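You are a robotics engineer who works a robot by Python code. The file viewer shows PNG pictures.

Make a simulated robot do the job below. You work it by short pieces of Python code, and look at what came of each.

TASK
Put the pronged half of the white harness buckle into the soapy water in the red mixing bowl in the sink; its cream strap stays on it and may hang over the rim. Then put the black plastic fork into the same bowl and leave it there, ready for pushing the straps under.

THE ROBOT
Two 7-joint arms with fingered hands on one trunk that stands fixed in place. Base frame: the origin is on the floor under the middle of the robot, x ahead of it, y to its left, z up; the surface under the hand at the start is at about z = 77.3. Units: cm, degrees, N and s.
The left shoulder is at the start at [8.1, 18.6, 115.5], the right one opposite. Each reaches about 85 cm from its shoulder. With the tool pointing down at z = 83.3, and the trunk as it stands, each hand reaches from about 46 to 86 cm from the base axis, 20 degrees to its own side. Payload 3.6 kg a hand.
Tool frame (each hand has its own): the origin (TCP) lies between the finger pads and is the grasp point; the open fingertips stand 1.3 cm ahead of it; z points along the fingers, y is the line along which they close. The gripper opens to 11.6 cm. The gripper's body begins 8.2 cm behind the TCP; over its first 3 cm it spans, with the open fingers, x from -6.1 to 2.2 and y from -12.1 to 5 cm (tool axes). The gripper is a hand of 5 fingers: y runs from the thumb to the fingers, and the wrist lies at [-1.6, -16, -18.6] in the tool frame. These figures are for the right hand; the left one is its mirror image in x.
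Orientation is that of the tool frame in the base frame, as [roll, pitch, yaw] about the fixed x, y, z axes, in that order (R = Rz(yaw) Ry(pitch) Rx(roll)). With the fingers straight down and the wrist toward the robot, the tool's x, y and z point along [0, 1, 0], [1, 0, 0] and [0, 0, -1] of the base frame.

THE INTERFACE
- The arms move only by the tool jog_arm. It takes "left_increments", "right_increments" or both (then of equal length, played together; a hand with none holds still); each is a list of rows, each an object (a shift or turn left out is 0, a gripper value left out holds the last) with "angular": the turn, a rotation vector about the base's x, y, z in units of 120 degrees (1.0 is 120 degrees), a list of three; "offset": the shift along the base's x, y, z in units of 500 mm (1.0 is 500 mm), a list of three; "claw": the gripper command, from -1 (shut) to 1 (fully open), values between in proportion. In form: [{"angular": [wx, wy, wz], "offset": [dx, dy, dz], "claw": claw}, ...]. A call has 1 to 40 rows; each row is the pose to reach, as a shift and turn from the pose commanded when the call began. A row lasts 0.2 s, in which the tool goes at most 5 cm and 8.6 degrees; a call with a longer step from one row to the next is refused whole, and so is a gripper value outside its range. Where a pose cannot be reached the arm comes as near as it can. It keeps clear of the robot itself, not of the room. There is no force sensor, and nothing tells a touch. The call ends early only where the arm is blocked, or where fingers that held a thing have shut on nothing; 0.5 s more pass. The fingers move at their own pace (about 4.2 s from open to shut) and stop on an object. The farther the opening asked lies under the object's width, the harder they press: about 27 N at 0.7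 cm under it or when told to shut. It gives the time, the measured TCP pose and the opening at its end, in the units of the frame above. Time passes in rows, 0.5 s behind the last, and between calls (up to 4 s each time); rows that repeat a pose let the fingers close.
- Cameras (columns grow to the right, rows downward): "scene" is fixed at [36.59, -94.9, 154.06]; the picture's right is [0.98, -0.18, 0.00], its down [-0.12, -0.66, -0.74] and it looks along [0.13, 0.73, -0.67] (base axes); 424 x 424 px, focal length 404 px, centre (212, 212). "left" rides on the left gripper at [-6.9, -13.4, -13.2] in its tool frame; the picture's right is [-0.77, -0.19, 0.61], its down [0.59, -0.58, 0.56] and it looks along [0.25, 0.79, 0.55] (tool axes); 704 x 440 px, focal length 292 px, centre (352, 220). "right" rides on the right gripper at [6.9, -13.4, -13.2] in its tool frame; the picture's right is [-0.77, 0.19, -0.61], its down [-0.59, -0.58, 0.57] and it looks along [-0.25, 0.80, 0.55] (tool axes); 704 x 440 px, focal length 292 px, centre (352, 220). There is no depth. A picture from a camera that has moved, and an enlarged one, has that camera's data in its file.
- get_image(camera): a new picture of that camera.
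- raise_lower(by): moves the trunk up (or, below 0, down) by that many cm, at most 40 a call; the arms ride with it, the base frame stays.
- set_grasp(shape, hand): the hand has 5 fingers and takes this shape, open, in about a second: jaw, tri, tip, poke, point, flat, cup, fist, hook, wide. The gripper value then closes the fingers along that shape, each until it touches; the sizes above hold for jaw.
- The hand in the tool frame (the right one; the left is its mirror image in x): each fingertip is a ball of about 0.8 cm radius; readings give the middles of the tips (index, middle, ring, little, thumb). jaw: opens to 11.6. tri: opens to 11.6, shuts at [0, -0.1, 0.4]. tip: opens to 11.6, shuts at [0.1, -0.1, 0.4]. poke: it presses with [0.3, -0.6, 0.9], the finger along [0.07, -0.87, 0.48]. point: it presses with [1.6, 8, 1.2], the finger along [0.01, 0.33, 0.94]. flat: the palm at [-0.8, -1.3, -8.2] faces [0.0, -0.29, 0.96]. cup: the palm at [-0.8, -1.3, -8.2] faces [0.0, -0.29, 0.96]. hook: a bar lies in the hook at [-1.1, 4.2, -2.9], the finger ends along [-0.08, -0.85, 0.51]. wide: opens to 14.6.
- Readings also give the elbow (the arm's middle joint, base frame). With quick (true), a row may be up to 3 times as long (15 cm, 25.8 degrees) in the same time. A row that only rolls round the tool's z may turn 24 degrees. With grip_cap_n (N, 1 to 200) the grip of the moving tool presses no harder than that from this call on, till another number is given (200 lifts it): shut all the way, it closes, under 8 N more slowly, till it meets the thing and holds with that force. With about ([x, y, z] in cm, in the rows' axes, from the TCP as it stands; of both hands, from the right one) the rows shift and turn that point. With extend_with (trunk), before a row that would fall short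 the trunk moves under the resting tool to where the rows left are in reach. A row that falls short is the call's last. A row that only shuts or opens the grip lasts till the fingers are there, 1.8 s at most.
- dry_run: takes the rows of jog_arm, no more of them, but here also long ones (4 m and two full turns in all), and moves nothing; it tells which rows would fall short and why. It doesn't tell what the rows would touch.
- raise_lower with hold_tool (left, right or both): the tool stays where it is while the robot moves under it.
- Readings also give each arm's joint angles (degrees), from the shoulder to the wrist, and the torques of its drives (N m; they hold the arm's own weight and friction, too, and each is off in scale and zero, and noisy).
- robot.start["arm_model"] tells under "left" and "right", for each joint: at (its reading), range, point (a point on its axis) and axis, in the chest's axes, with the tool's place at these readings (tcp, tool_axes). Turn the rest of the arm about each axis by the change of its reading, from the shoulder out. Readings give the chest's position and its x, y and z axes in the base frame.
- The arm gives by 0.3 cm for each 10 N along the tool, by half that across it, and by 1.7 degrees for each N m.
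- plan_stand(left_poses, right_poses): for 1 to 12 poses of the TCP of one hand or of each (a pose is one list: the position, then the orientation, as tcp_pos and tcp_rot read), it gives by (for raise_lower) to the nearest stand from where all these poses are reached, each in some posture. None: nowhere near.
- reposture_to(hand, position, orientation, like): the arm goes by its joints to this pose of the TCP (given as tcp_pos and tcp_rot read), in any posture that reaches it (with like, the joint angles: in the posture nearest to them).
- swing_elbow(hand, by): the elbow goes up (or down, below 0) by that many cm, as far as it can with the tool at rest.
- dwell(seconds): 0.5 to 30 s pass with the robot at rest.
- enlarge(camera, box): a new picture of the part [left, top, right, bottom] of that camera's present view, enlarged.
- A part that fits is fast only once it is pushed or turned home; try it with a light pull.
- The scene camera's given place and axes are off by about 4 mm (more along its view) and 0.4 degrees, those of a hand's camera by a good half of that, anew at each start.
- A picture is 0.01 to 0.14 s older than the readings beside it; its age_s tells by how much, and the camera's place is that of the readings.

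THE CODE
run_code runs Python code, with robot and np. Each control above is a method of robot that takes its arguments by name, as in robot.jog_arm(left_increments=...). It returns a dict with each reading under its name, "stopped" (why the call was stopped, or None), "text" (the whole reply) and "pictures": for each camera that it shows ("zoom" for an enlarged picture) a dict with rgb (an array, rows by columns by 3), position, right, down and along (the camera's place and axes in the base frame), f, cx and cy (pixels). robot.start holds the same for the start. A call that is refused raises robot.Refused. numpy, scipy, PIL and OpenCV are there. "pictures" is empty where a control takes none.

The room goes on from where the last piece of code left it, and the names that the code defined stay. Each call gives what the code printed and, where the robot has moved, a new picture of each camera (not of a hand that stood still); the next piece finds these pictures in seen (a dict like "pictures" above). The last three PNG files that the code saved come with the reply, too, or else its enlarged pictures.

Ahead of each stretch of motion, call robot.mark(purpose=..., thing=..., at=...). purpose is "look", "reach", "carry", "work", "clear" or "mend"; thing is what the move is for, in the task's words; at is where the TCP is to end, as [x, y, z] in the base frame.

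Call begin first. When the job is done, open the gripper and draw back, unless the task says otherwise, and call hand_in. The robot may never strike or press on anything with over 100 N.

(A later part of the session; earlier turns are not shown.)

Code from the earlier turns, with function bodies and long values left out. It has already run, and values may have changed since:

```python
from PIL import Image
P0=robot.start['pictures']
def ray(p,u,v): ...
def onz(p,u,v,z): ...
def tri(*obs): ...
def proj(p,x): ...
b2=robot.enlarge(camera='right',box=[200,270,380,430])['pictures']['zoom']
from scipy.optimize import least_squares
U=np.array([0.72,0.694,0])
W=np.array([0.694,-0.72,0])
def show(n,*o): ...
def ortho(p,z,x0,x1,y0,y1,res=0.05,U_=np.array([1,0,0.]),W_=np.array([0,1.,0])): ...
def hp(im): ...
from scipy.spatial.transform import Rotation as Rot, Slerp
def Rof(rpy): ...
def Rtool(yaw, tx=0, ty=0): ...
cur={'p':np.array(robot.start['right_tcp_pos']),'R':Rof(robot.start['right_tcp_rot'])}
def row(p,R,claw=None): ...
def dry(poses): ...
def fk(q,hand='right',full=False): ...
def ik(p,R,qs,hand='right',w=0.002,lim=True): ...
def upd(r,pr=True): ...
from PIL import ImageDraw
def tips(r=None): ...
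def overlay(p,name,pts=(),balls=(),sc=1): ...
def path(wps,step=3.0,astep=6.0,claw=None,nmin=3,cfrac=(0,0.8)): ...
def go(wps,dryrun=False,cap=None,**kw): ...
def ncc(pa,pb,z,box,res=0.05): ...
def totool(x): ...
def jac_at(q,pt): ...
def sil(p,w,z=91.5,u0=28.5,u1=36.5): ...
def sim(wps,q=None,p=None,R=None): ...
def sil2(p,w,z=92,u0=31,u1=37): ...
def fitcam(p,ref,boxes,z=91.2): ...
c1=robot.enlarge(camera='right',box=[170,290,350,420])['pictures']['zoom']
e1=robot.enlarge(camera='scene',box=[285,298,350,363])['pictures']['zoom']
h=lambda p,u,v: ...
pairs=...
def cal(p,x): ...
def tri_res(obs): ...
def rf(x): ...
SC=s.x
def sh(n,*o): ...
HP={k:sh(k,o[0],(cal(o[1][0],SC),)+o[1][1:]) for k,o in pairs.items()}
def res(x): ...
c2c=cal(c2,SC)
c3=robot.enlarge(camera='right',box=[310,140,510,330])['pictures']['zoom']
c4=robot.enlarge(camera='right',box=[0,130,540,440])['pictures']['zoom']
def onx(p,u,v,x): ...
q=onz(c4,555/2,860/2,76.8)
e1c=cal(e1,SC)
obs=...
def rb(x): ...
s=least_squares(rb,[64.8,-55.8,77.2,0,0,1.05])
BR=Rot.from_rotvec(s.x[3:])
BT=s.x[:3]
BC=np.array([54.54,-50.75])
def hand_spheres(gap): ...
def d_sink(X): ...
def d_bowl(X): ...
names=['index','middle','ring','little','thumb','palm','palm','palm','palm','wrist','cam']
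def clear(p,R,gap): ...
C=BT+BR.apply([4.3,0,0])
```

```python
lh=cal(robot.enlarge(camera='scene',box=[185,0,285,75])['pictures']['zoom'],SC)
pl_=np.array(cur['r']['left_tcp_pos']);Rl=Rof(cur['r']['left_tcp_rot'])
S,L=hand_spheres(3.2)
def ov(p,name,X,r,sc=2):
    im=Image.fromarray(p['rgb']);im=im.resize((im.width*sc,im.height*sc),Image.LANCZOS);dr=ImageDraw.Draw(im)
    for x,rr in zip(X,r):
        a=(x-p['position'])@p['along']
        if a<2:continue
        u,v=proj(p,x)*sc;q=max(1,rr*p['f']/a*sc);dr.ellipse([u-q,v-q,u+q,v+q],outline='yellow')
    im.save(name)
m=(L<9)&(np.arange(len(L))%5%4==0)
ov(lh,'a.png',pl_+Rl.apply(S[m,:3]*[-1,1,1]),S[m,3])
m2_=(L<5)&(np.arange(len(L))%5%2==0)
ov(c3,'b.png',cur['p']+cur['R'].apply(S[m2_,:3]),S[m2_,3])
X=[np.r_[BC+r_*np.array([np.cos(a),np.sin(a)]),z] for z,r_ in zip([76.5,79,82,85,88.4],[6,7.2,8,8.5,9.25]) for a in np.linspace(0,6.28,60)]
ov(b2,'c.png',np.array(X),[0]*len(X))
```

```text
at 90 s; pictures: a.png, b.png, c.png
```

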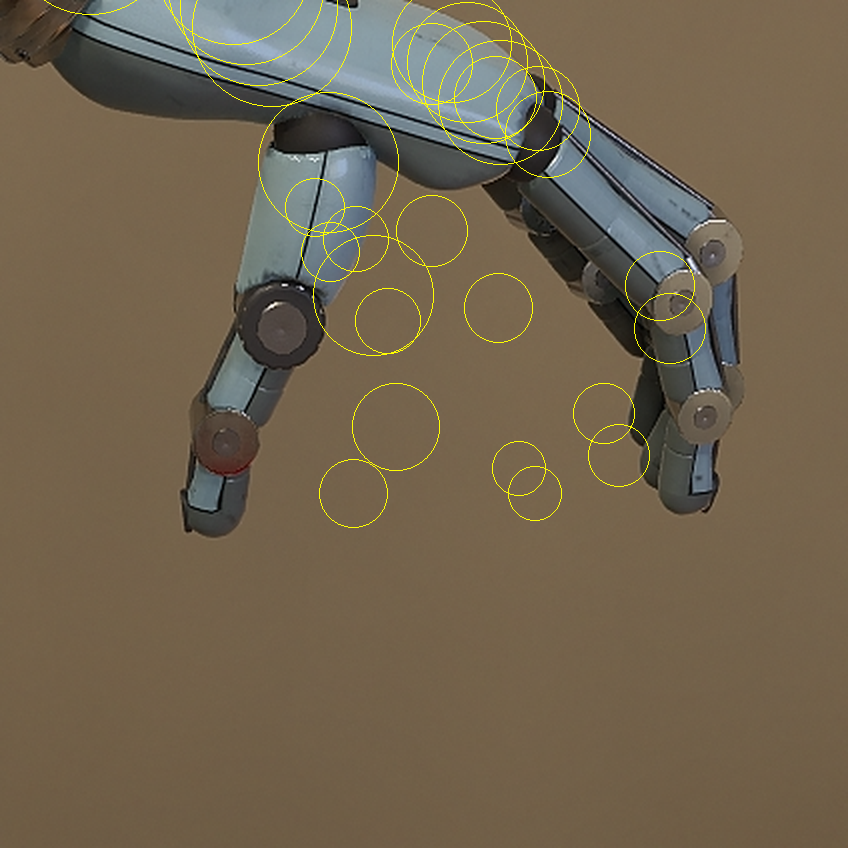

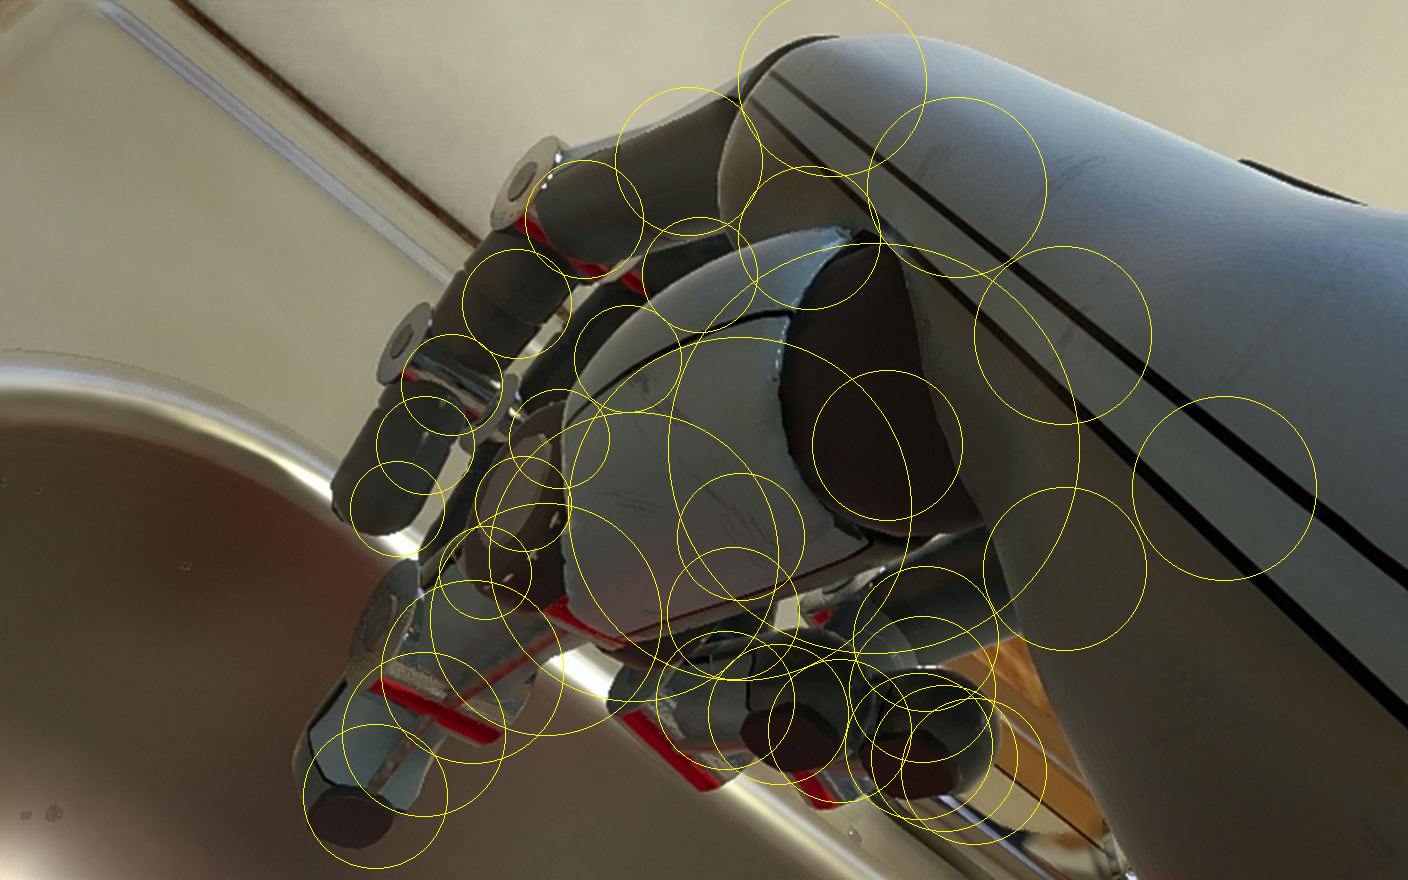

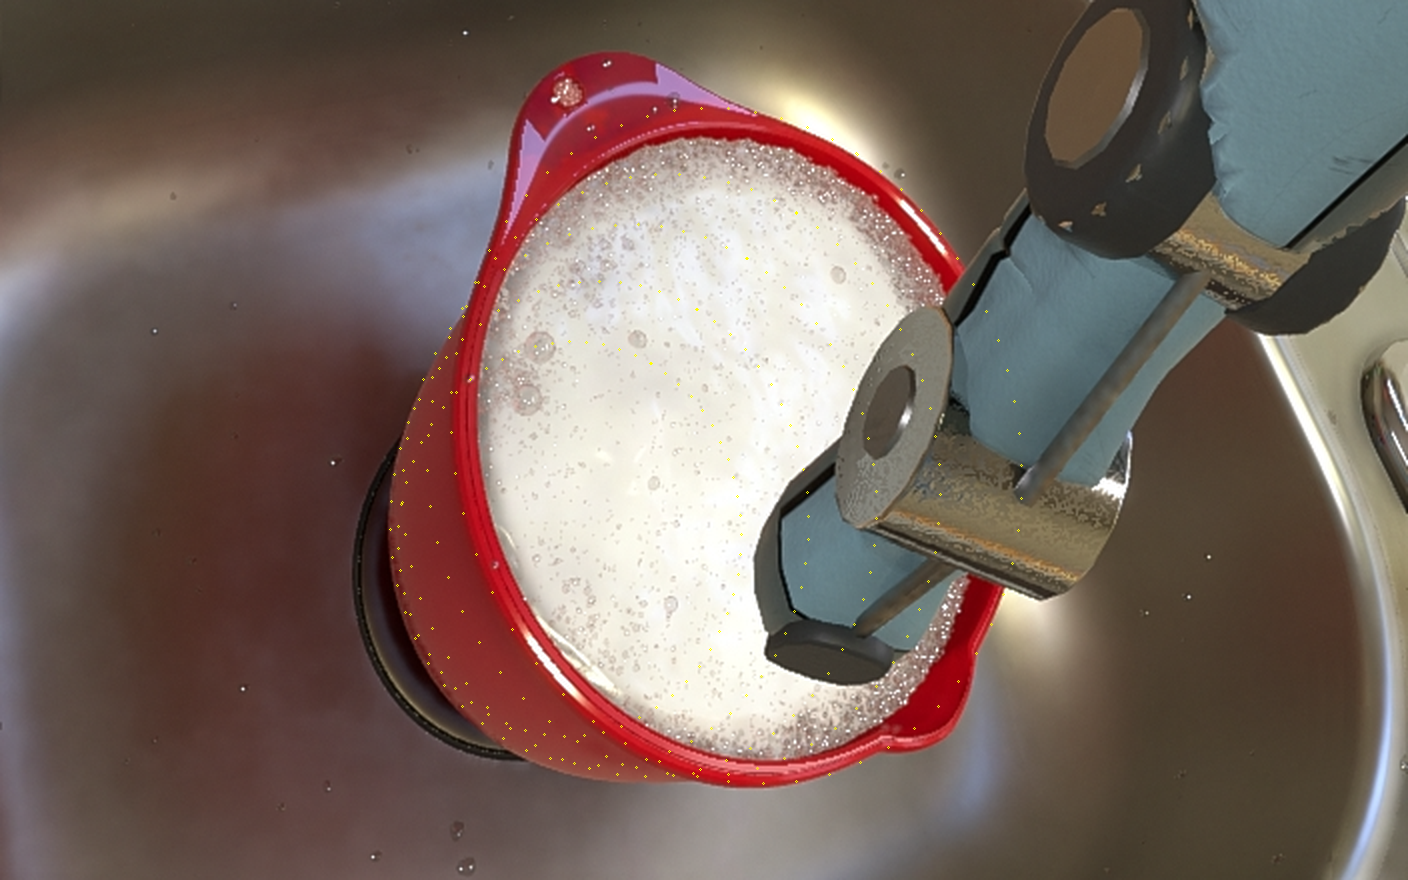

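```python
def chains(gap,tip=False):
    k=(gap-3.2)/2
    ipy=np.interp(gap,[0,1.5,3.13,5.07,7.2],[-1.36,-1.15,-1.26,-2.33,-3.6]);mpy=np.interp(gap,[0,3.13,5.07,7.2],[-2.7,-2.14,-2.6,-3.3])
    dy=np.interp(gap,[0,3.13,5.07,7.2],[2.67,4.77,5.2,5.7]);dz=np.interp(gap,[0,3.13,5.07,7.2],[-.42,-.49,-1.1,-1.5])
    ch=[[(1.6,2.1,-9.1,1.1),(1.3,5.9+0.4*k,-3.6-.3*k,.95),(1.1,dy,dz,.85),(.95,2.6+k,.42,.75)],
    [(-.6,2.4,-9.1,1.1),(-.85,6.2+.4*k,-4.0-.3*k,.95),(-.95,dy+.1,dz-.3,.85),(-.9,2.6+k,.42,.75)],
    [(-2.8,1.8,-8.8,1.1),(-2.85,2.2,-3.3,.95),(-2.7,-1,-3.2,.9),(-2.5,-2.6,-5.2,.75)],[(-5,.55,-9.1,1.1),(-4.9,.7,-4.8,1.),(-4.3,-1.6,-4.9,.9),(-3.7,-2.8,-6,.75)],
    [(0,-2.45-k,.45,.95),(0,ipy,-1.3,1.03),(.5,mpy,-5,1.3),(1.0,-3.6,-8.7,1.4)]]
    if tip:
        ch[0][3]=(.2,)+ch[0][3][1:];ch[0][2]=(.5,)+ch[0][2][1:];ch[1]=[(-.6,2.4,-9.1,1.1),(-.8,2.7,-3.5,.95),(-1.2,-.4,-3.3,.9),(-1.4,-2,-5.2,.75)]
    for x in (-4.6,-2.8,-1,.8):ch.append([(x,1,-9.4,1.6),(x,-5,-11.3,2.0),(x*.8-.3,-9.5,-12.8,2.0)])
    ch+= [[(-1.6,-11.5,-15,4.2),(-1.6,-16,-18.6,6.5)],[(6.9,-14,-13.8,2.6),(2,-13,-15,1.5)]]
    return ch
TIP=False
def hand_spheres(gap):
    S=[];L=[]
    for j,c in enumerate(chains(gap,TIP)):
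        c=np.array(c,float)
        for a,b in zip(c[:-1],c[1:]):
            for t in np.linspace(0,1,5):S.append(a+(b-a)*t);L.append(j)
    return np.array(S),np.array(L)
boxes=np.array([[[2.95,-1.68,-.55],[3.7,1.68,.55]],[[3.7,-1.58,-.38],[4.8,1.58,.38]],[[1.68,-1.38,-.25],[2.95,1.38,.25]],[[.9,-1.73,-.25],[1.68,1.73,.25]]])
def nearest(X):
    Y=BR.inv().apply(X-BT);Q=np.clip(Y[:,None,:],boxes[None,:,0],boxes[None,:,1]);D=np.linalg.norm(Y[:,None]-Q,axis=2);j=D.argmin(1)
    return D.min(1),BT+BR.apply(Q[np.arange(len(X)),j])
def contacts(p,R,gap):
    ch=chains(gap,TIP);out=[]
    for a,b in ((ch[0][2],ch[0][3]),(ch[1][2],ch[1][3]),(ch[4][0],ch[4][1])):
        S=np.linspace(np.array(a),np.array(b),15);X=p+R.apply(S[:,:3]);D,Q=nearest(X);D2=D-S[:,3];i=D2.argmin();out.append((D2[i],Q[i],(Q[i]-X[i])/max(D[i],1e-6),i))
    return out
def solve(sv,dz,R):
    C=BT+BR.apply([sv,0,0])+[0,0,dz];y=R.apply([0,1,0]);gap,off=7.,-.5
    for it in range(14):
        c=contacts(C+off*y,R,gap);df=c[0][0] if TIP else min(c[0][0],c[1][0]);dt=c[2][0];gap-=0.8*(df+dt);off+=0.4*(dt-df)
    p=C+off*y;ang=[]
    for f in ([0] if TIP else [0,1]):
        l=c[f][1]-c[2][1];l-=BR.apply([1,0,0])*(l@BR.apply([1,0,0]))*(not TIP);l/=np.linalg.norm(l);ang+=[np.degrees(np.arccos(-l@c[f][2])),np.degrees(np.arccos(l@c[2][2]))]
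    return p,gap,np.round(ang),c
for TIP in (False,True):
  out=[]
  for yw in (-40,-32,-24,-16):
    for tx in (4,8,12,16):
        for ty in (-10,0,10,18):
          for sv in ((3.9,) if TIP else (3.9,4.3)):
            for dz in (-.1,.15,.4):
                R=Rtool(yw,tx,ty);p,gap,ang,c=solve(sv,dz,R);cl=clear(p,R,gap+0.7)
                out.append((min(cl[0],cl[3],0.3)-max(ang)/40,yw,tx,ty,sv,dz,p.round(2).tolist(),round(gap,2),ang.tolist(),[round(float(x[0]),2) for x in c],int(c[2][3]),float(cl[0]),cl[1],float(cl[3]),cl[4],cl[5]))
  print('TIP',TIP)
  for o in sorted(out,key=lambda o:-o[0])[:10]:print(*o[1:])
```

```text
TIP False
-24 16 0 4.3 -0.1 [66.12, -52.04, 79.07] 4.15 [15.0, 3.0, 1.0, 15.0] [0.28, 0.0, -0.0] 14 0.33 middle 0.29 thumb [0.9, -3.3, -7.8]
-24 12 -10 4.3 -0.1 [66.13, -52.04, 79.02] 4.18 [13.0, 16.0, 5.0, 10.0] [0.34, 0.0, -0.0] 14 0.43 index 0.31 thumb [0.0, -3.3, 0.4]
-24 12 -10 3.9 -0.1 [65.95, -52.36, 78.87] 4.19 [13.0, 13.0, 7.0, 3.0] [0.33, 0.0, -0.0] 14 0.27 index 0.17 thumb [0.0, -3.3, 0.4]
-24 16 -10 3.9 -0.1 [65.93, -52.36, 78.92] 4.22 [8.0, 4.0, 11.0, 11.0] [0.31, 0.0, -0.0] 14 0.09 index 0.09 thumb [0.0, -3.3, 0.4]
-24 16 -10 4.3 -0.1 [66.13, -52.04, 79.07] 4.2 [8.0, 14.0, 2.0, 18.0] [0.33, 0.0, -0.0] 14 0.23 index 0.25 thumb [0.0, -3.3, 0.4]
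-24 16 0 3.9 -0.1 [65.94, -52.36, 78.92] 4.14 [13.0, 2.0, 11.0, 14.0] [0.26, 0.0, -0.0] 14 0.24 middle 0.12 thumb [0.9, -3.3, -7.8]
-24 12 -10 4.3 0.15 [66.22, -52.08, 79.25] 4.07 [11.0, 16.0, 22.0, 23.0] [0.28, 0.0, 0.0] 14 0.63 index 0.4 thumb [0.0, -3.2, 0.4]
-32 16 0 4.3 -0.1 [66.22, -52.0, 79.05] 4.33 [10.0, 17.0, 5.0, 20.0] [0.5, 0.0, -0.0] 14 0.24 middle 0.22 palm [-4.6, -3.5, -10.8]
-16 16 -10 4.3 -0.1 [66.05, -52.1, 79.08] 4.04 [15.0, 2.0, 0.0, 16.0] [0.17, 0.0, -0.0] 14 0.29 index 0.12 thumb [0.0, -3.2, 0.4]
-24 12 -10 3.9 0.15 [66.03, -52.4, 79.1] 4.11 [9.0, 4.0, 22.0, 16.0] [0.27, 0.0, -0.0] 14 0.51 index 0.23 thumb [0.0, -3.3, 0.4]
TIP True
-32 16 -10 3.9 0.15 [66.01, -52.31, 79.16] 4.16 [21.0, 18.0] [0.0, 2.0, -0.0] 14 0.38 index 0.34 thumb [0.0, -3.3, 0.4]
-32 16 -10 3.9 -0.1 [65.9, -52.24, 78.95] 4.21 [23.0, 16.0] [0.0, 1.76, -0.0] 14 0.24 index 0.26 thumb [0.0, -3.3, 0.4]
-40 16 -10 3.9 0.15 [66.08, -52.25, 79.15] 4.27 [26.0, 12.0] [0.0, 1.97, -0.0] 14 0.31 index 0.27 little [-3.7, -2.8, -6.0]
-40 16 -10 3.9 0.4 [66.2, -52.36, 79.36] 4.16 [25.0, 24.0] [0.0, 2.21, 0.0] 13 0.24 index 0.4 little [-3.7, -2.8, -6.0]
-32 16 -10 3.9 0.4 [66.15, -52.39, 79.36] 4.04 [20.0, 28.0] [0.0, 2.24, 0.0] 13 0.36 index 0.47 thumb [0.0, -3.2, 0.4]
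-16 16 -10 3.9 0.4 [66.13, -52.5, 79.35] 3.72 [6.0, 28.0] [0.0, 2.3, 0.0] 12 0.52 index 0.32 thumb [0.0, -3.1, 0.4]
-32 16 0 3.9 0.15 [66.04, -52.32, 79.15] 4.07 [20.0, 28.0] [0.0, 1.92, 0.0] 14 0.42 index 0.29 little [-3.7, -2.8, -6.0]
-16 16 -10 3.9 0.15 [65.97, -52.45, 79.15] 3.86 [10.0, 23.0] [0.0, 2.07, 0.0] 14 0.47 index 0.14 thumb [0.0, -3.1, 0.4]
-32 12 -10 3.9 0.15 [66.01, -52.3, 79.12] 4.15 [20.0, 15.0] [0.0, 1.89, -0.0] 14 0.65 index 0.06 little [-3.7, -2.8, -6.0]
-24 16 -10 3.9 -0.1 [65.87, -52.33, 78.94] 4.1 [21.0, 16.0] [0.0, 1.81, -0.0] 14 0.26 index 0.08 thumb [0.0, -3.3, 0.4]
at 90 s; pictures: none, as the robot has not moved
```

```python
TIP=False
RB=Rtool(-23,14,-3);pB,gap,ang,c=solve(4.3,0.0,RB);print(pB,gap,ang,clear(pB,RB,4.9))
desc=[]
for z in (92,90,88.5,87,85,83,81.5,80.3):
    best=max(((min(*[clear(np.r_[pB[:2]+[dx,dy],z],RB,4.9)[i] for i in (0,3)],1.0)-0.15*np.hypot(dx,dy),dx,dy) for dx in np.arange(0,3.1,0.25) for dy in (-0.5,0,.5,1,1.5)))
    p=np.r_[pB[:2]+best[1:],z];desc.append(p);print(p.round(2),[x if not isinstance(x,np.floating) else float(x) for x in clear(p,RB,4.9)])
sim([(desc[0],RB),(desc[3],RB),(pB,RB)])
dry([(p,RB) for p in desc+[pB]])
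```

```text
[ 66.16141634 -52.06571078  79.13734099] 4.1193942092624605 [15.  5.  3. 18.] (np.float64(0.49), 'middle', [-0.8, 6.5, -4.3], np.float64(0.19), 'thumb', [0.9, -3.3, -7.8])
[ 66.16 -52.07  92.  ] [3.28, 'index', [1.3, 6.2, -3.9], 2.91, 'thumb', [0.0, -3.3, 0.4]]
[ 66.16 -52.07  90.  ] [2.22, 'middle', [-0.8, 6.5, -4.3], 0.91, 'thumb', [0.0, -3.3, 0.4]]
[ 68.16 -51.07  88.5 ] [0.31, 'index', [1.3, 6.2, -3.9], 0.41, 'thumb', [0.0, -3.3, 0.4]]
[ 67.91 -50.57  87.  ] [0.39, 'index', [1.3, 6.2, -3.9], 0.17, 'thumb', [0.0, -3.3, 0.4]]
[ 67.41 -50.57  85.  ] [0.6, 'index', [1.3, 6.2, -3.9], 0.44, 'thumb', [0.0, -3.3, 0.4]]
[ 67.16 -50.57  83.  ] [0.56, 'index', [1.3, 6.2, -3.9], 0.5, 'thumb', [0.0, -3.3, 0.4]]
[ 66.91 -51.57  81.5 ] [0.41, 'middle', [-0.8, 6.5, -4.3], 0.41, 'thumb', [0.0, -3.3, 0.4]]
[ 66.66 -51.57  80.3 ] [0.52, 'middle', [-0.8, 6.5, -4.3], 0.35, 'little', [-3.7, -2.8, -6.0]]
[ 66.2 -52.1  92. ] [ 58.  62. -21.  53.  51. -71.  15.] 0.0 elbow [ 28.  -42.2 108.8] w 49.8 wrist [ 56. -48. 114.]
[ 67.9 -50.6  87. ] [ 58.  57. -23.  47.  48. -65.  15.] 0.0 elbow [ 29.4 -40.3 106.9] w 49.4 wrist [ 58. -47. 109.]
[ 66.2 -52.1  79.1] [ 52.  54. -23.  43.  49. -55.  13.] 0.0 elbow [ 28.2 -40.  103.6] w 48.4 wrist [ 56. -48. 101.]
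every row is in reach
right fingertips at the last pose, as now bent (base frame): [[68.6, -52.1, 77.9], [67.9, -53.8, 78.0], [64.1, -53.6, 84.9], [63.7, -54.7, 85.7], [63.9, -51.1, 79.3]]
at 90 s; pictures: scene
```

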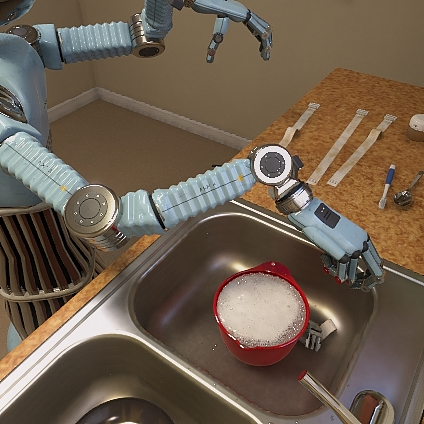

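```python
robot.mark(purpose='mend',thing='pronged half of the white harness buckle',at=pB.round(1).tolist())
wd=[([67.6,-51.1,91],RB,1.8),([67.45,-50.9,87],RB,1.2),([66.8,-51.4,82.2],RB,1.0)]
ps=path(wd)
print([(float(c[0]),float(c[3])) for c in (clear(p,R,3.3) for p,R,_ in ps)])
r=go(wd)
d1=robot.enlarge(camera='right',box=[220,190,420,380])['pictures']['zoom']
d2=cal(robot.enlarge(camera='scene',box=[275,270,375,370])['pictures']['zoom'],SC)
BPn=[BT+BR.apply(m) for m in ((0,1.15,.25),(0,-1.15,.25),(1.68,-1.73,.25),(4.78,1.56,.35),(4.78,-1.56,.35))]
overlay(d1,'a.png',BPn,tips()[[0,1,4]],2);overlay(d2,'b.png',BPn,tips()[[0,1,4]],2)
```

```text
[(5.94, 7.21), (5.24, 6.57), (4.28, 5.53), (3.44, 4.32), (2.58, 3.15), (1.84, 2.01), (1.56, 1.01), (1.3, 0.43), (1.18, 0.37), (1.1, 0.62), (1.05, 0.95), (1.02, 0.95), (1.02, 0.85), (1.02, 0.53), (1.02, 0.44), (1.0, 0.37)]
stopped None
time 93.3
right_tcp_pos [66.82, -51.44, 82.16]
right_tcp_rot [-166.0, 3.1, 67.5]
right_gripper_width 3.28
right_shape tri
right_fingertips [[1.04, 2.44, 0.49], [-0.87, 2.37, 0.51], [-2.48, -2.71, -5.19], [-3.68, -2.91, -5.96], [-0.06, -2.43, 0.45]]
right_joint angles [53.5, 54.9, -22.1, 45.7, 47.3, -59.6, 14.3]
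right_joint torques [16.64, 11.8, 4.42, 4.13, -0.21, 1.05, 0.0]
right_elbow [28.4, -40.13, 104.75]
chest position [3.99, -0.03, 114.08]
tips [[69.27, -51.39, 81.04], [68.48, -53.13, 81.14], [64.72, -52.92, 87.98], [64.27, -53.98, 88.84], [64.52, -50.54, 82.31]]
at 93 s; pictures: scene, right, a.png, b.png
```

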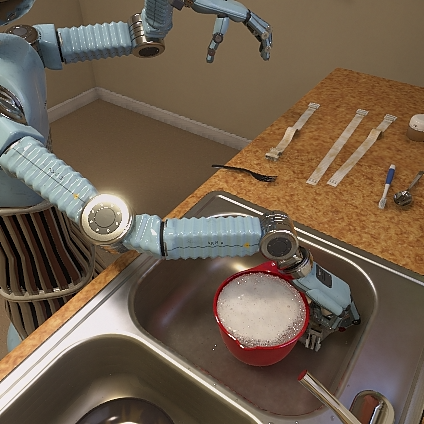

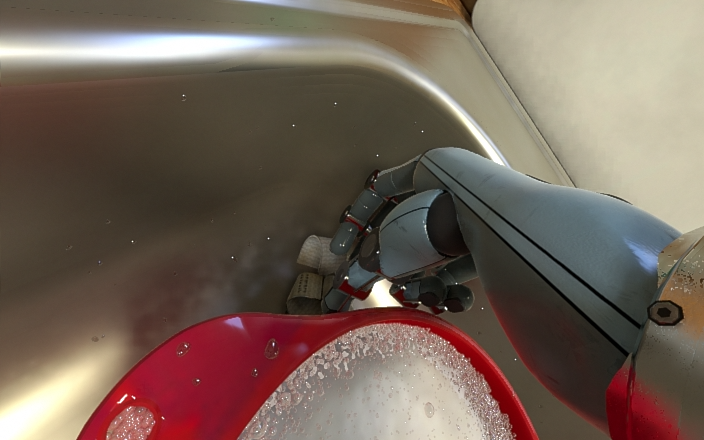

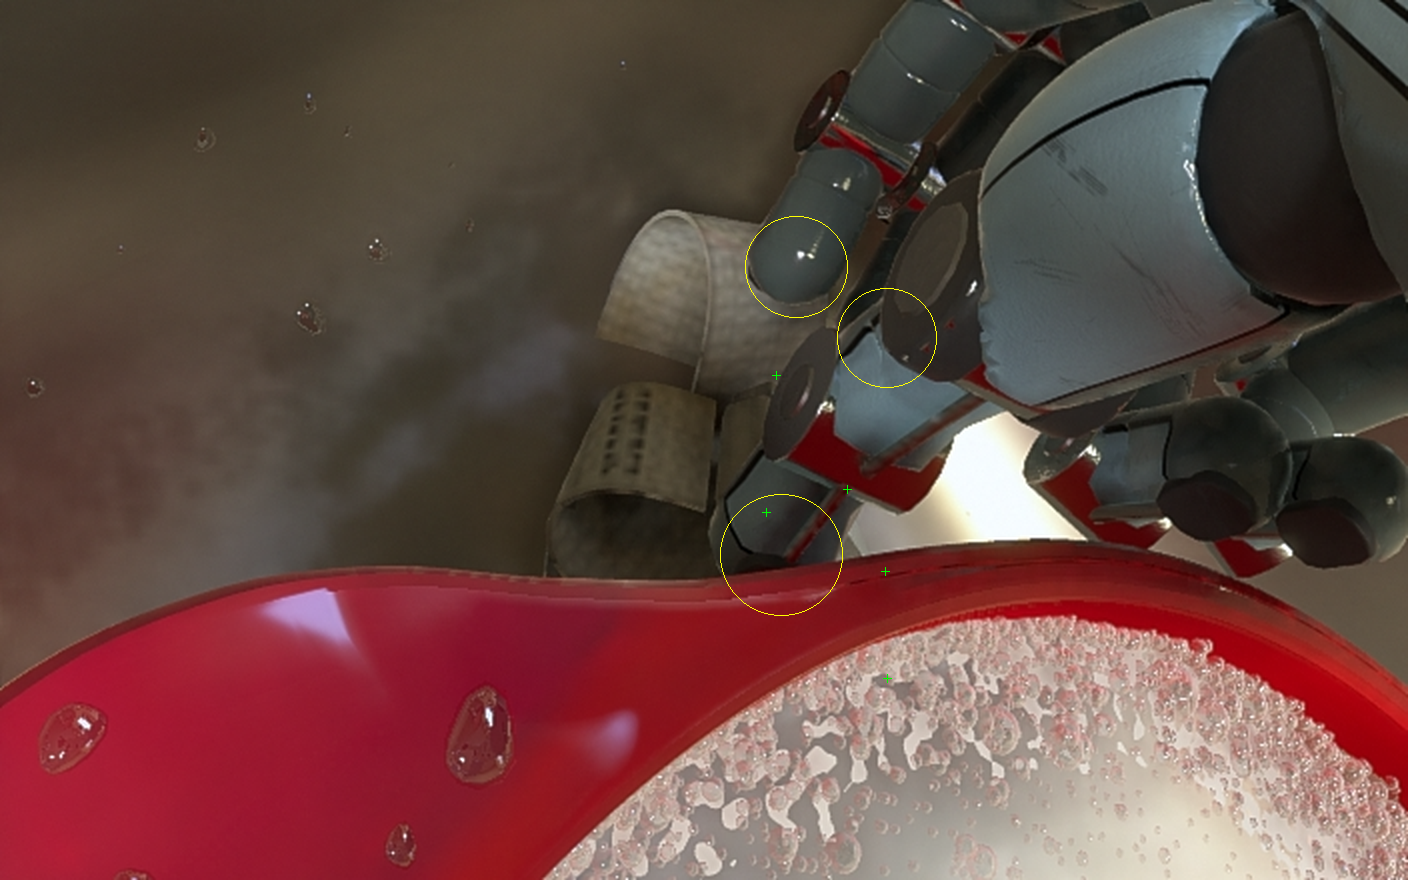

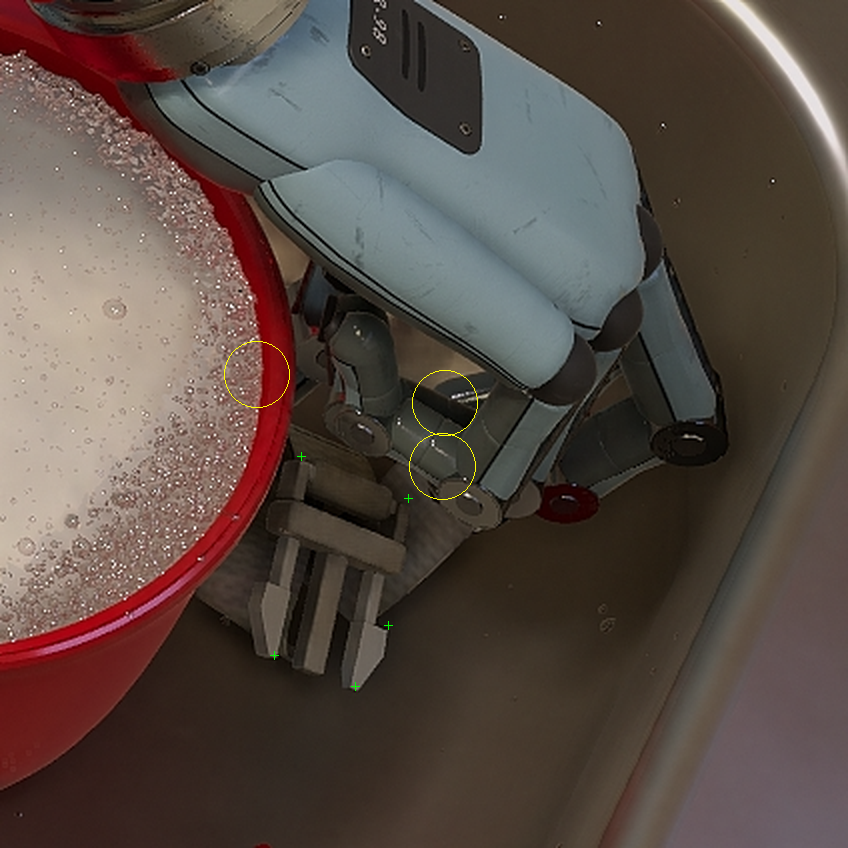

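```python
for n,u,v,x in (('midPIP',686,440,-1.75),('midDIP',564,503,-1.8),('litPIP',473,505,-5.8),('litDIP',362,431,-5.1)):print(n,onx(d2,u,v,x))
for n,a,k in (('drop d',(310,318),'drop d'),('drop e',(377,249),'drop e'),('strap corner',(599,336),'strap end corner'),('strap at roller',(707,510),'strap at roller')):
    sh(n+' RR',h(d1,*a),pairs[k][0]);sh(n+' RS',h(d1,*a),(cal(pairs[k][1][0],SC),)+pairs[k][1][1:]);print('   was',HP[k],'proj',proj(d1,HP[k])*2)
sh('strap far at roller',h(d1,716,402),h(c1,527,503))
```

```text
midPIP [-1.75  6.14 -4.27]
midDIP [-1.8   4.82 -0.8 ]
litPIP [-5.8   0.74 -4.53]
litDIP [-5.1  -2.02 -4.85]
drop d RR            [ 70.76 -47.31  69.8 ] [0.48, 0.48] u 18.11 w 83.17 r 16.85
drop d RS            [ 69.03 -45.44  76.55] [0.71, 0.71] u 18.17 w 80.62 r 15.75
   was [ 69.38 -45.96  77.52] proj [384.11020278 243.96496461]
drop e RR            [ 70.85 -47.5   74.15] [0.74, 0.74] u 18.05 w 83.37 r 16.89
drop e RS            [ 70.56 -46.42  75.59] [0.44, 0.44] u 18.59 w 82.39 r 16.88
   was [ 70.29 -47.38  77.32] proj [474.28084707 219.7662266 ]
strap corner RR      [ 69.23 -50.33  76.3 ] [0.01, 0.01] u 14.92 w 84.28 r 14.89
strap corner RS      [ 69.08 -50.12  76.75] [0.02, 0.02] u 14.95 w 84.03 r 14.76
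   was [ 69.11 -50.14  76.8 ] proj [601.98119727 332.57343889]
strap at roller RR   [ 65.84 -51.33  78.87] [0.0, 0.0] u 11.78 w 82.65 r 11.48
strap at roller RS   [ 65.63 -50.88  79.66] [0.0, 0.0] u 11.94 w 82.18 r 11.27
   was [ 65.69 -50.94  79.74] proj [713.46090083 505.79258125]
strap far at roller  [ 68.03 -52.08  77.65] [0.04, 0.04] u 12.84 w 84.71 r 13.70
at 93 s; pictures: none, as the robot has not moved
```

```python
wd=[([66.85,-51.75,81.2],RB,0.5),([66.55,-52.0,80.2],RB,0.5),(pB+[0.05,0,0],RB,0.5)]
ps=path(wd,claw=-0.15,cfrac=(0,0.45))
for p,R,cl in ps:
    g=(cl+1)/2*11.6;c=clear(p,R,g);print(p.round(2),round(g,1),float(c[0]),float(c[3]),c[4],[round(float(x[0]),2) for x in contacts(p,R,g)])
r=go(wd,claw=-0.15,cfrac=(0,0.45),cap=10)
d1=robot.enlarge(camera='right',box=[260,190,420,350])['pictures']['zoom']
d2=cal(robot.enlarge(camera='scene',box=[285,290,360,365])['pictures']['zoom'],SC)
overlay(d1,'a.png',BPn,tips()[[0,1,4]],2);overlay(d2,'b.png',BPn,tips()[[0,1,4]],2)
```

```text
[ 66.83 -51.47  82.09] 3.6 0.88 0.37 little [1.85, 1.66, 1.79]
[ 66.84 -51.54  81.87] 4.0 0.71 0.38 little [1.69, 1.54, 1.74]
[ 66.85 -51.66  81.51] 4.4 0.55 0.43 little [1.47, 1.37, 1.58]
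[ 66.84 -51.79  81.07] 4.7 0.33 0.47 little [1.29, 1.26, 1.38]
[ 66.72 -51.91  80.65] 4.9 0.36 0.41 little [1.06, 1.0, 1.18]
[ 66.56 -52.    80.22] 4.9 0.4 0.37 thumb [0.82, 0.71, 0.93]
[ 66.42 -52.04  79.79] 4.9 0.47 0.35 thumb [0.72, 0.52, 0.69]
[ 66.31 -52.06  79.43] 4.9 0.44 0.33 thumb [0.7, 0.45, 0.49]
[ 66.24 -52.07  79.21] 4.9 0.43 0.26 thumb [0.71, 0.44, 0.4]
[ 66.21 -52.07  79.14] 4.9 0.44 0.24 thumb [0.72, 0.44, 0.37]
stopped None
time 95.6
right_tcp_pos [66.33, -51.61, 79.6]
right_tcp_rot [-168.6, 3.1, 68.4]
right_gripper_width 5.02
right_shape tri
right_fingertips [[1.03, 3.16, 0.49], [-0.87, 3.44, 0.43], [-2.48, -2.71, -5.19], [-3.68, -2.91, -5.96], [-0.09, -3.33, 0.55]]
right_joint angles [48.8, 54.4, -21.4, 47.9, 46.6, -54.3, 15.0]
right_joint torques [14.04, 14.77, 4.48, 0.37, -1.71, 2.27, 0.39]
right_elbow [27.25, -40.64, 102.73]
chest position [3.49, 0.2, 114.09]
tips [[69.48, -51.81, 78.44], [69.04, -53.68, 78.55], [64.01, -53.03, 85.35], [63.55, -54.09, 86.21], [63.16, -50.45, 79.72]]
at 96 s; pictures: scene, right, a.png, b.png
```

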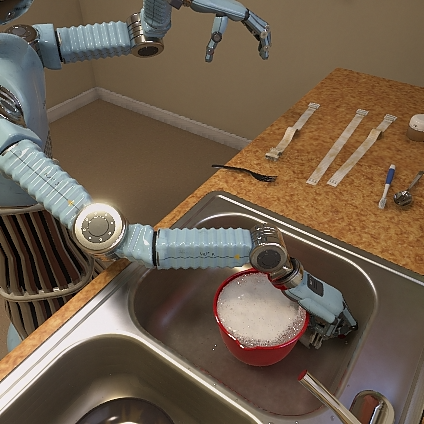

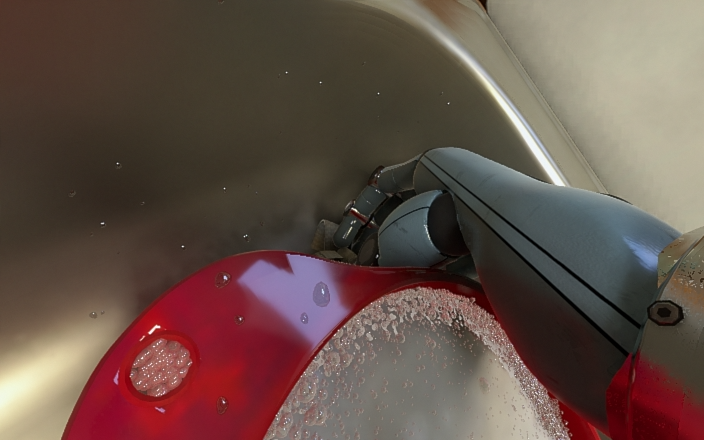

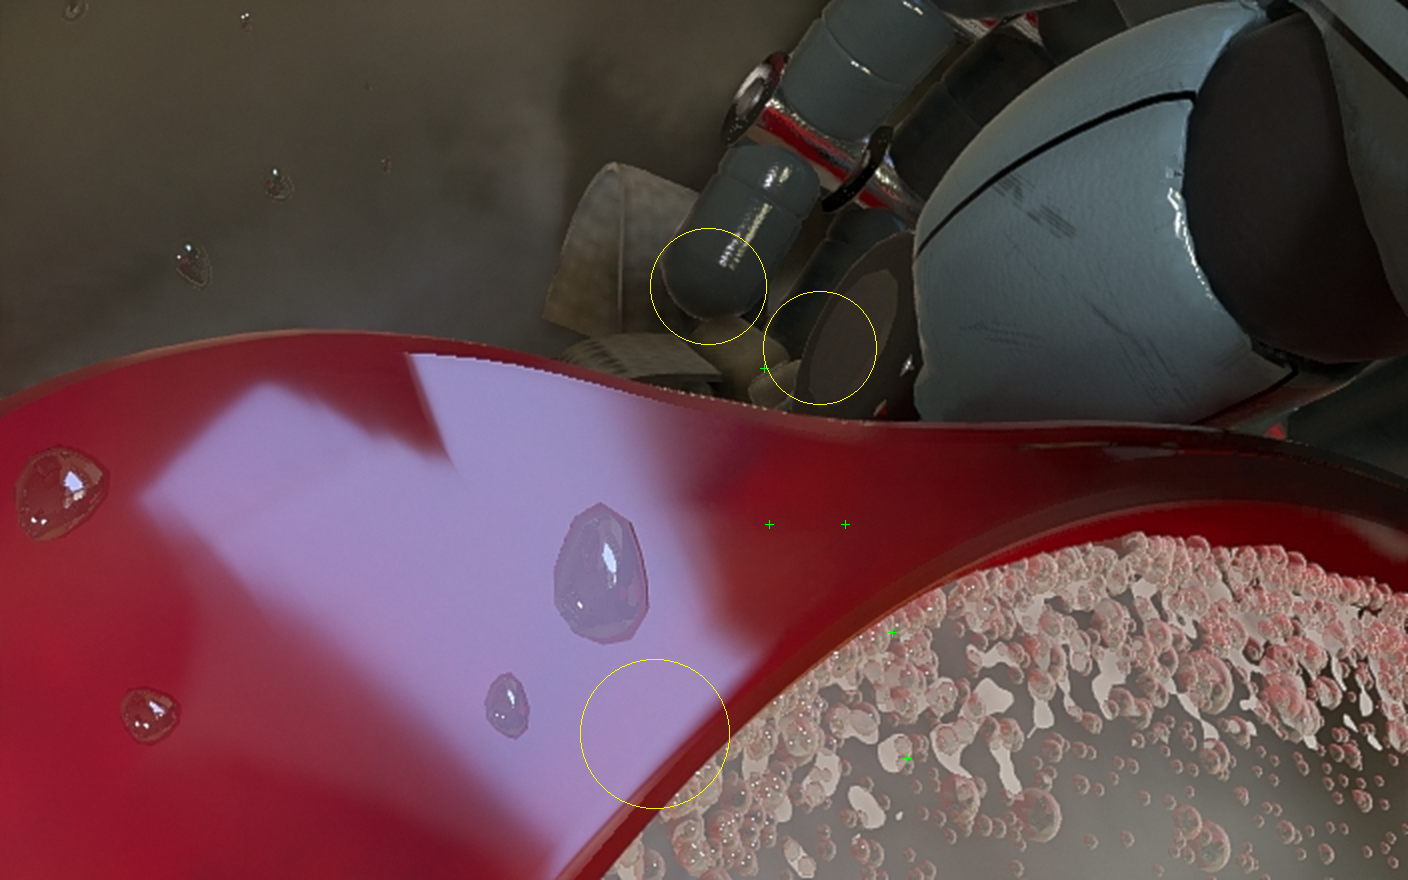

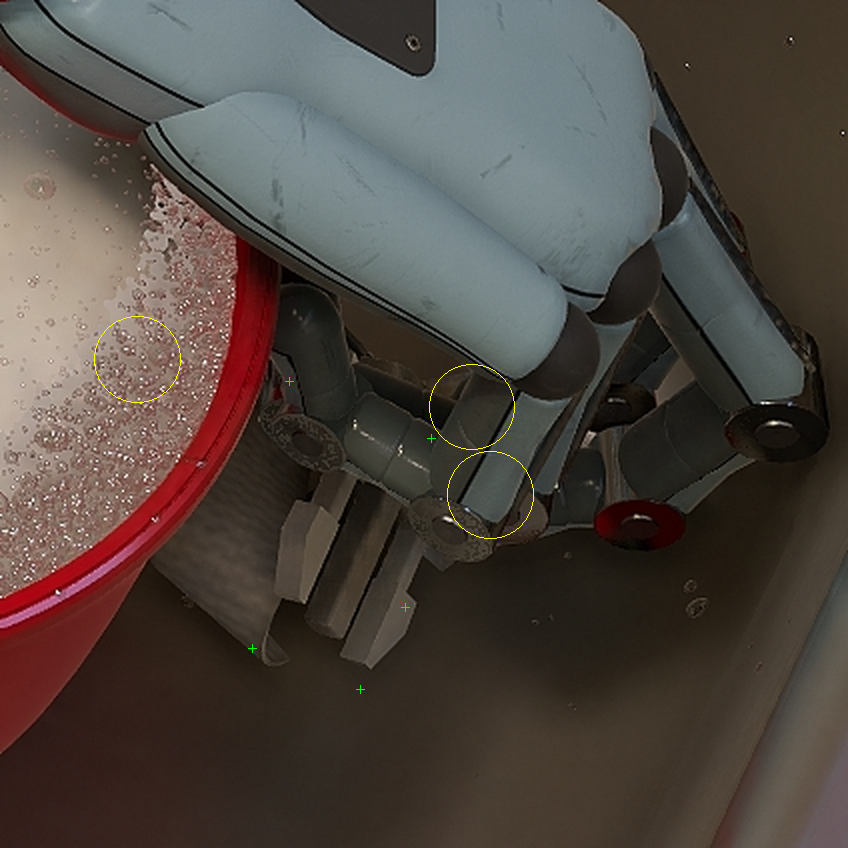

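```python
e3=cal(robot.enlarge(camera='scene',box=[298,322,338,356])['pictures']['zoom'],SC)
d3=robot.enlarge(camera='right',box=[300,210,390,275])['pictures']['zoom']
def bright(p,name,g=0.6,sc=2):
    q=dict(p);q['rgb']=np.clip((p['rgb']/255.)**g*330,0,255).astype(np.uint8);overlay(q,name,sc=sc)
bright(e3,'a.png');bright(d3,'b.png')
dt=np.array([14.04,14.77,4.48,0.37,-1.71,2.27,0.39])-np.array([16.2,11.8,4.5,4.2,-0.25,1.0,0.0])
for pt in ([1.3,7.1,-3.9],[1.1,5.8,-.5],[1,3.3,1.2]):
    J=jac_at(cur['q'],pt);wt=np.array([1,1,1,1,5,5,5.]);F=np.linalg.lstsq(-J*wt[:,None],dt*wt,rcond=None);print(pt,F[0].round(1),F[1])
```

```text
[1.3, 7.1, -3.9] [-14.9  11.9   8.4] [1.68456735]
[1.1, 5.8, -0.5] [-11.4  10.2   7.7] [2.78115949]
[1, 3.3, 1.2] [-9.6  9.3  7.2] [5.77937064]
at 96 s; pictures: a.png, b.png
```

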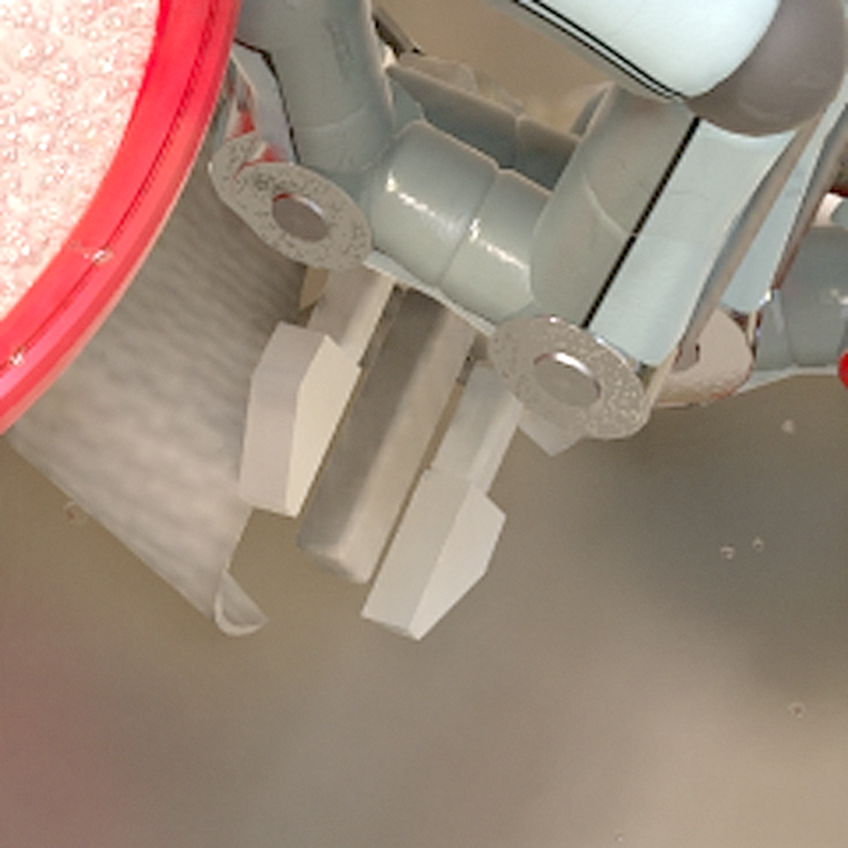

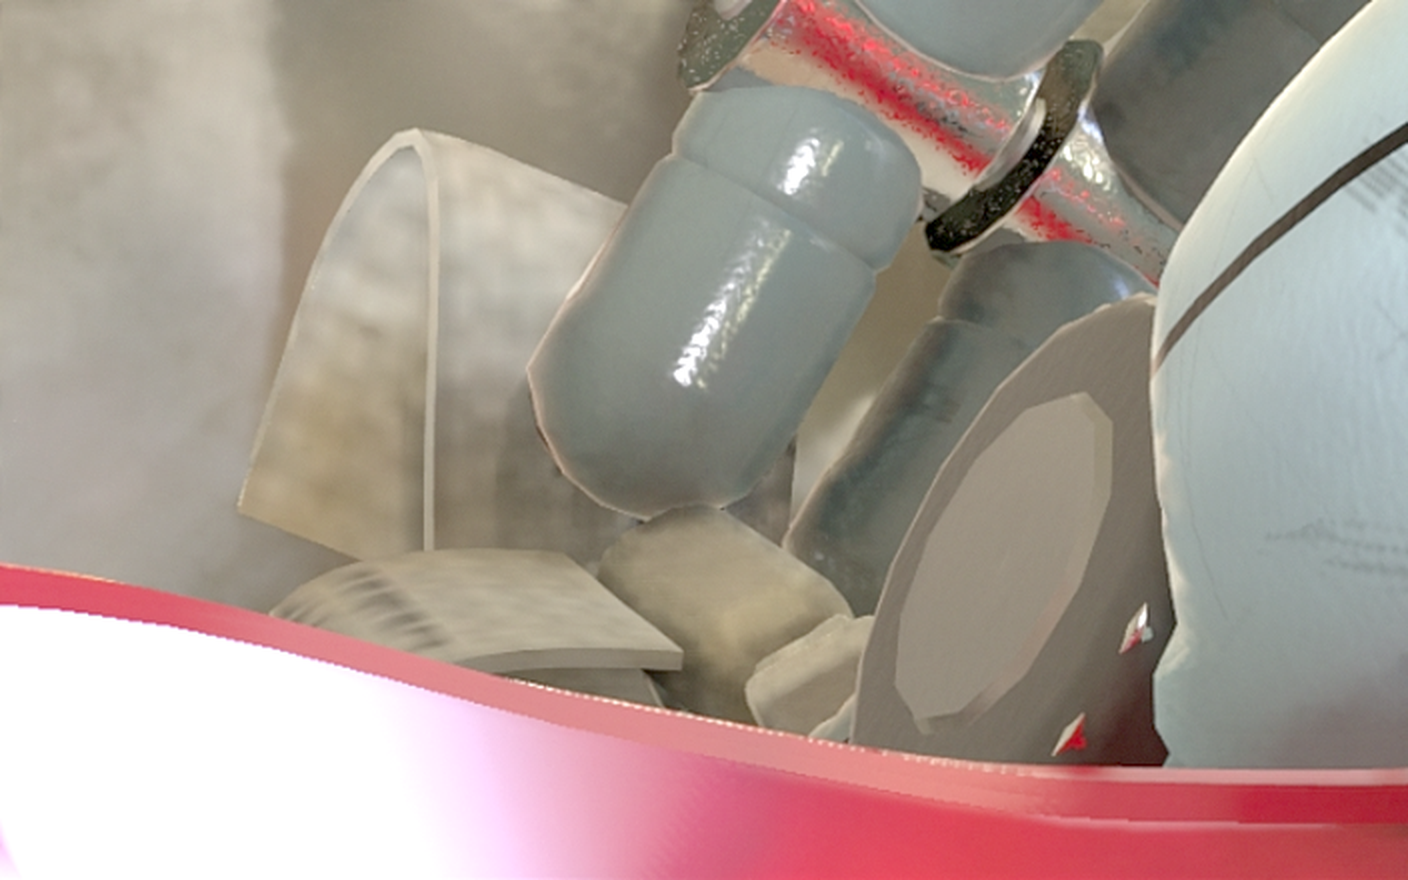

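```python
obs=[((0,1.15,.25),e3,418,637),((0,-1.15,.25),e3,293,513),((1.68,-1.73,.25),e3,330,337),((1.68,-1.02,.25),e3,360,365),((1.68,1.73,.25),e3,505,515),((1.68,1.02,.25),e3,470,480),
((0,-1.2,-.3),e3,243,497),((0,1.05,-.3),e3,362,613),((1.68,-1.73,-.3),e3,280,324),((4.78,-1.56,.35),d3,770,665),((4.5,1.25,.5),d3,680,515),((5.25,-1.25,.08),d3,682,650),((5.25,1.25,.08),d3,565,555)]
s=least_squares(rb,np.r_[BT,BR.as_rotvec()],loss='soft_l1',f_scale=0.1);BR=Rot.from_rotvec(s.x[3:]);BT=s.x[:3];print(BT,BR.as_euler('xyz',degrees=True),np.abs(s.fun).reshape(-1,3).max(1).round(2))
for sv in (0,3.3,4.2,4.8):print(sv,[(BT+BR.apply([sv,t,0])).round(2).tolist() for t in (1.65,0,-1.65)],[totool(BT+BR.apply([sv,t,0])).tolist() for t in (1.65,0,-1.65)])
for g in (5,4,3,2):print(g,[(round(float(x[0]),2),x[2].round(2).tolist(),int(x[3])) for x in contacts(cur['p'],cur['R'],g)])
```

```text
[ 65.3308939  -55.42801676  77.82269957] [ 52.5755626  -11.12841008  53.92413473] [0.02 0.06 0.1  0.02 0.05 0.05 0.09 0.13 0.05 0.04 0.26 0.15 0.19]
0 [[64.37, -55.04, 79.11], [65.33, -55.43, 77.82], [66.29, -55.81, 76.54]] [[-3.88, -0.41, 0.8], [-3.82, 0.86, 1.85], [-3.75, 2.13, 2.91]]
3.3 [[66.28, -52.42, 79.75], [67.24, -52.81, 78.46], [68.2, -53.2, 77.17]] [[-0.78, 0.23, -0.15], [-0.72, 1.49, 0.9], [-0.66, 2.76, 1.96]]
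4.2 [[66.8, -51.71, 79.92], [67.76, -52.1, 78.63], [68.72, -52.48, 77.35]] [[0.06, 0.4, -0.41], [0.12, 1.67, 0.64], [0.19, 2.93, 1.7]]
4.8 [[67.14, -51.24, 80.03], [68.1, -51.62, 78.75], [69.06, -52.01, 77.46]] [[0.62, 0.51, -0.58], [0.69, 1.78, 0.47], [0.75, 3.05, 1.53]]
5 [(0.1, [-0.81, -0.14, -0.56], 14), (0.33, [-0.57, 0.56, -0.6], 14), (1.62, [0.63, -0.38, -0.68], 14)]
4 [(-0.17, [-0.79, -0.37, -0.48], 14), (0.03, [-0.57, 0.56, -0.6], 14), (1.17, [0.57, -0.38, -0.73], 13)]
3 [(-0.35, [-0.59, -0.79, -0.2], 14), (-0.28, [-0.57, 0.56, -0.6], 14), (0.77, [0.57, -0.4, -0.72], 11)]
2 [(-0.45, [-0.58, -0.79, -0.19], 14), (-0.58, [-0.57, 0.56, -0.6], 14), (0.58, [0.68, -0.45, -0.58], 8)]
at 96 s; pictures: none, as the robot has not moved
```

```python
robot.mark(purpose='mend',thing='red mixing bowl, to make room at the buckle',at=[63.5,-52.4,79.6])
bref=robot.enlarge(camera='scene',box=[180,240,380,390])['pictures']['zoom']
n=9;rows=[]
for i in range(n):
    f=(i+1)/n;fs=f*f*(3-2*f)
    rows.append({'offset':list(np.array([-1.0,-0.15,0.45])*fs/50),'claw':-0.15+0.25*min(1,f*1.3)})
r=robot.jog_arm(right_increments=rows);cur['claw']=0.1;upd(r);print(tips().round(2))
d2=cal(robot.enlarge(camera='scene',box=[180,240,380,390])['pictures']['zoom'],SC)
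```

```text
stopped None
time 97.9
right_tcp_pos [65.5, -51.93, 79.46]
right_tcp_rot [-166.9, 3.0, 68.3]
right_gripper_width 6.64
right_shape tri
right_fingertips [[1.0, 3.93, 0.46], [-1.01, 4.19, 0.32], [-2.48, -2.71, -5.19], [-3.68, -2.91, -5.96], [-0.03, -4.25, 0.49]]
right_joint angles [47.8, 55.4, -20.9, 49.7, 47.5, -56.5, 15.3]
right_joint torques [14.36, 16.86, 5.46, 2.01, -1.19, 0.6, 0.1]
right_elbow [26.93, -40.72, 102.9]
chest position [3.88, -0.1, 114.03]
[[ 69.3  -52.44  78.07]
 [ 68.83 -54.41  78.25]
 [ 63.33 -53.41  85.25]
 [ 62.89 -54.48  86.11]
 [ 61.55 -50.36  79.95]]
at 98 s; pictures: scene, right, 182_zoom.png, 184_zoom.png
```

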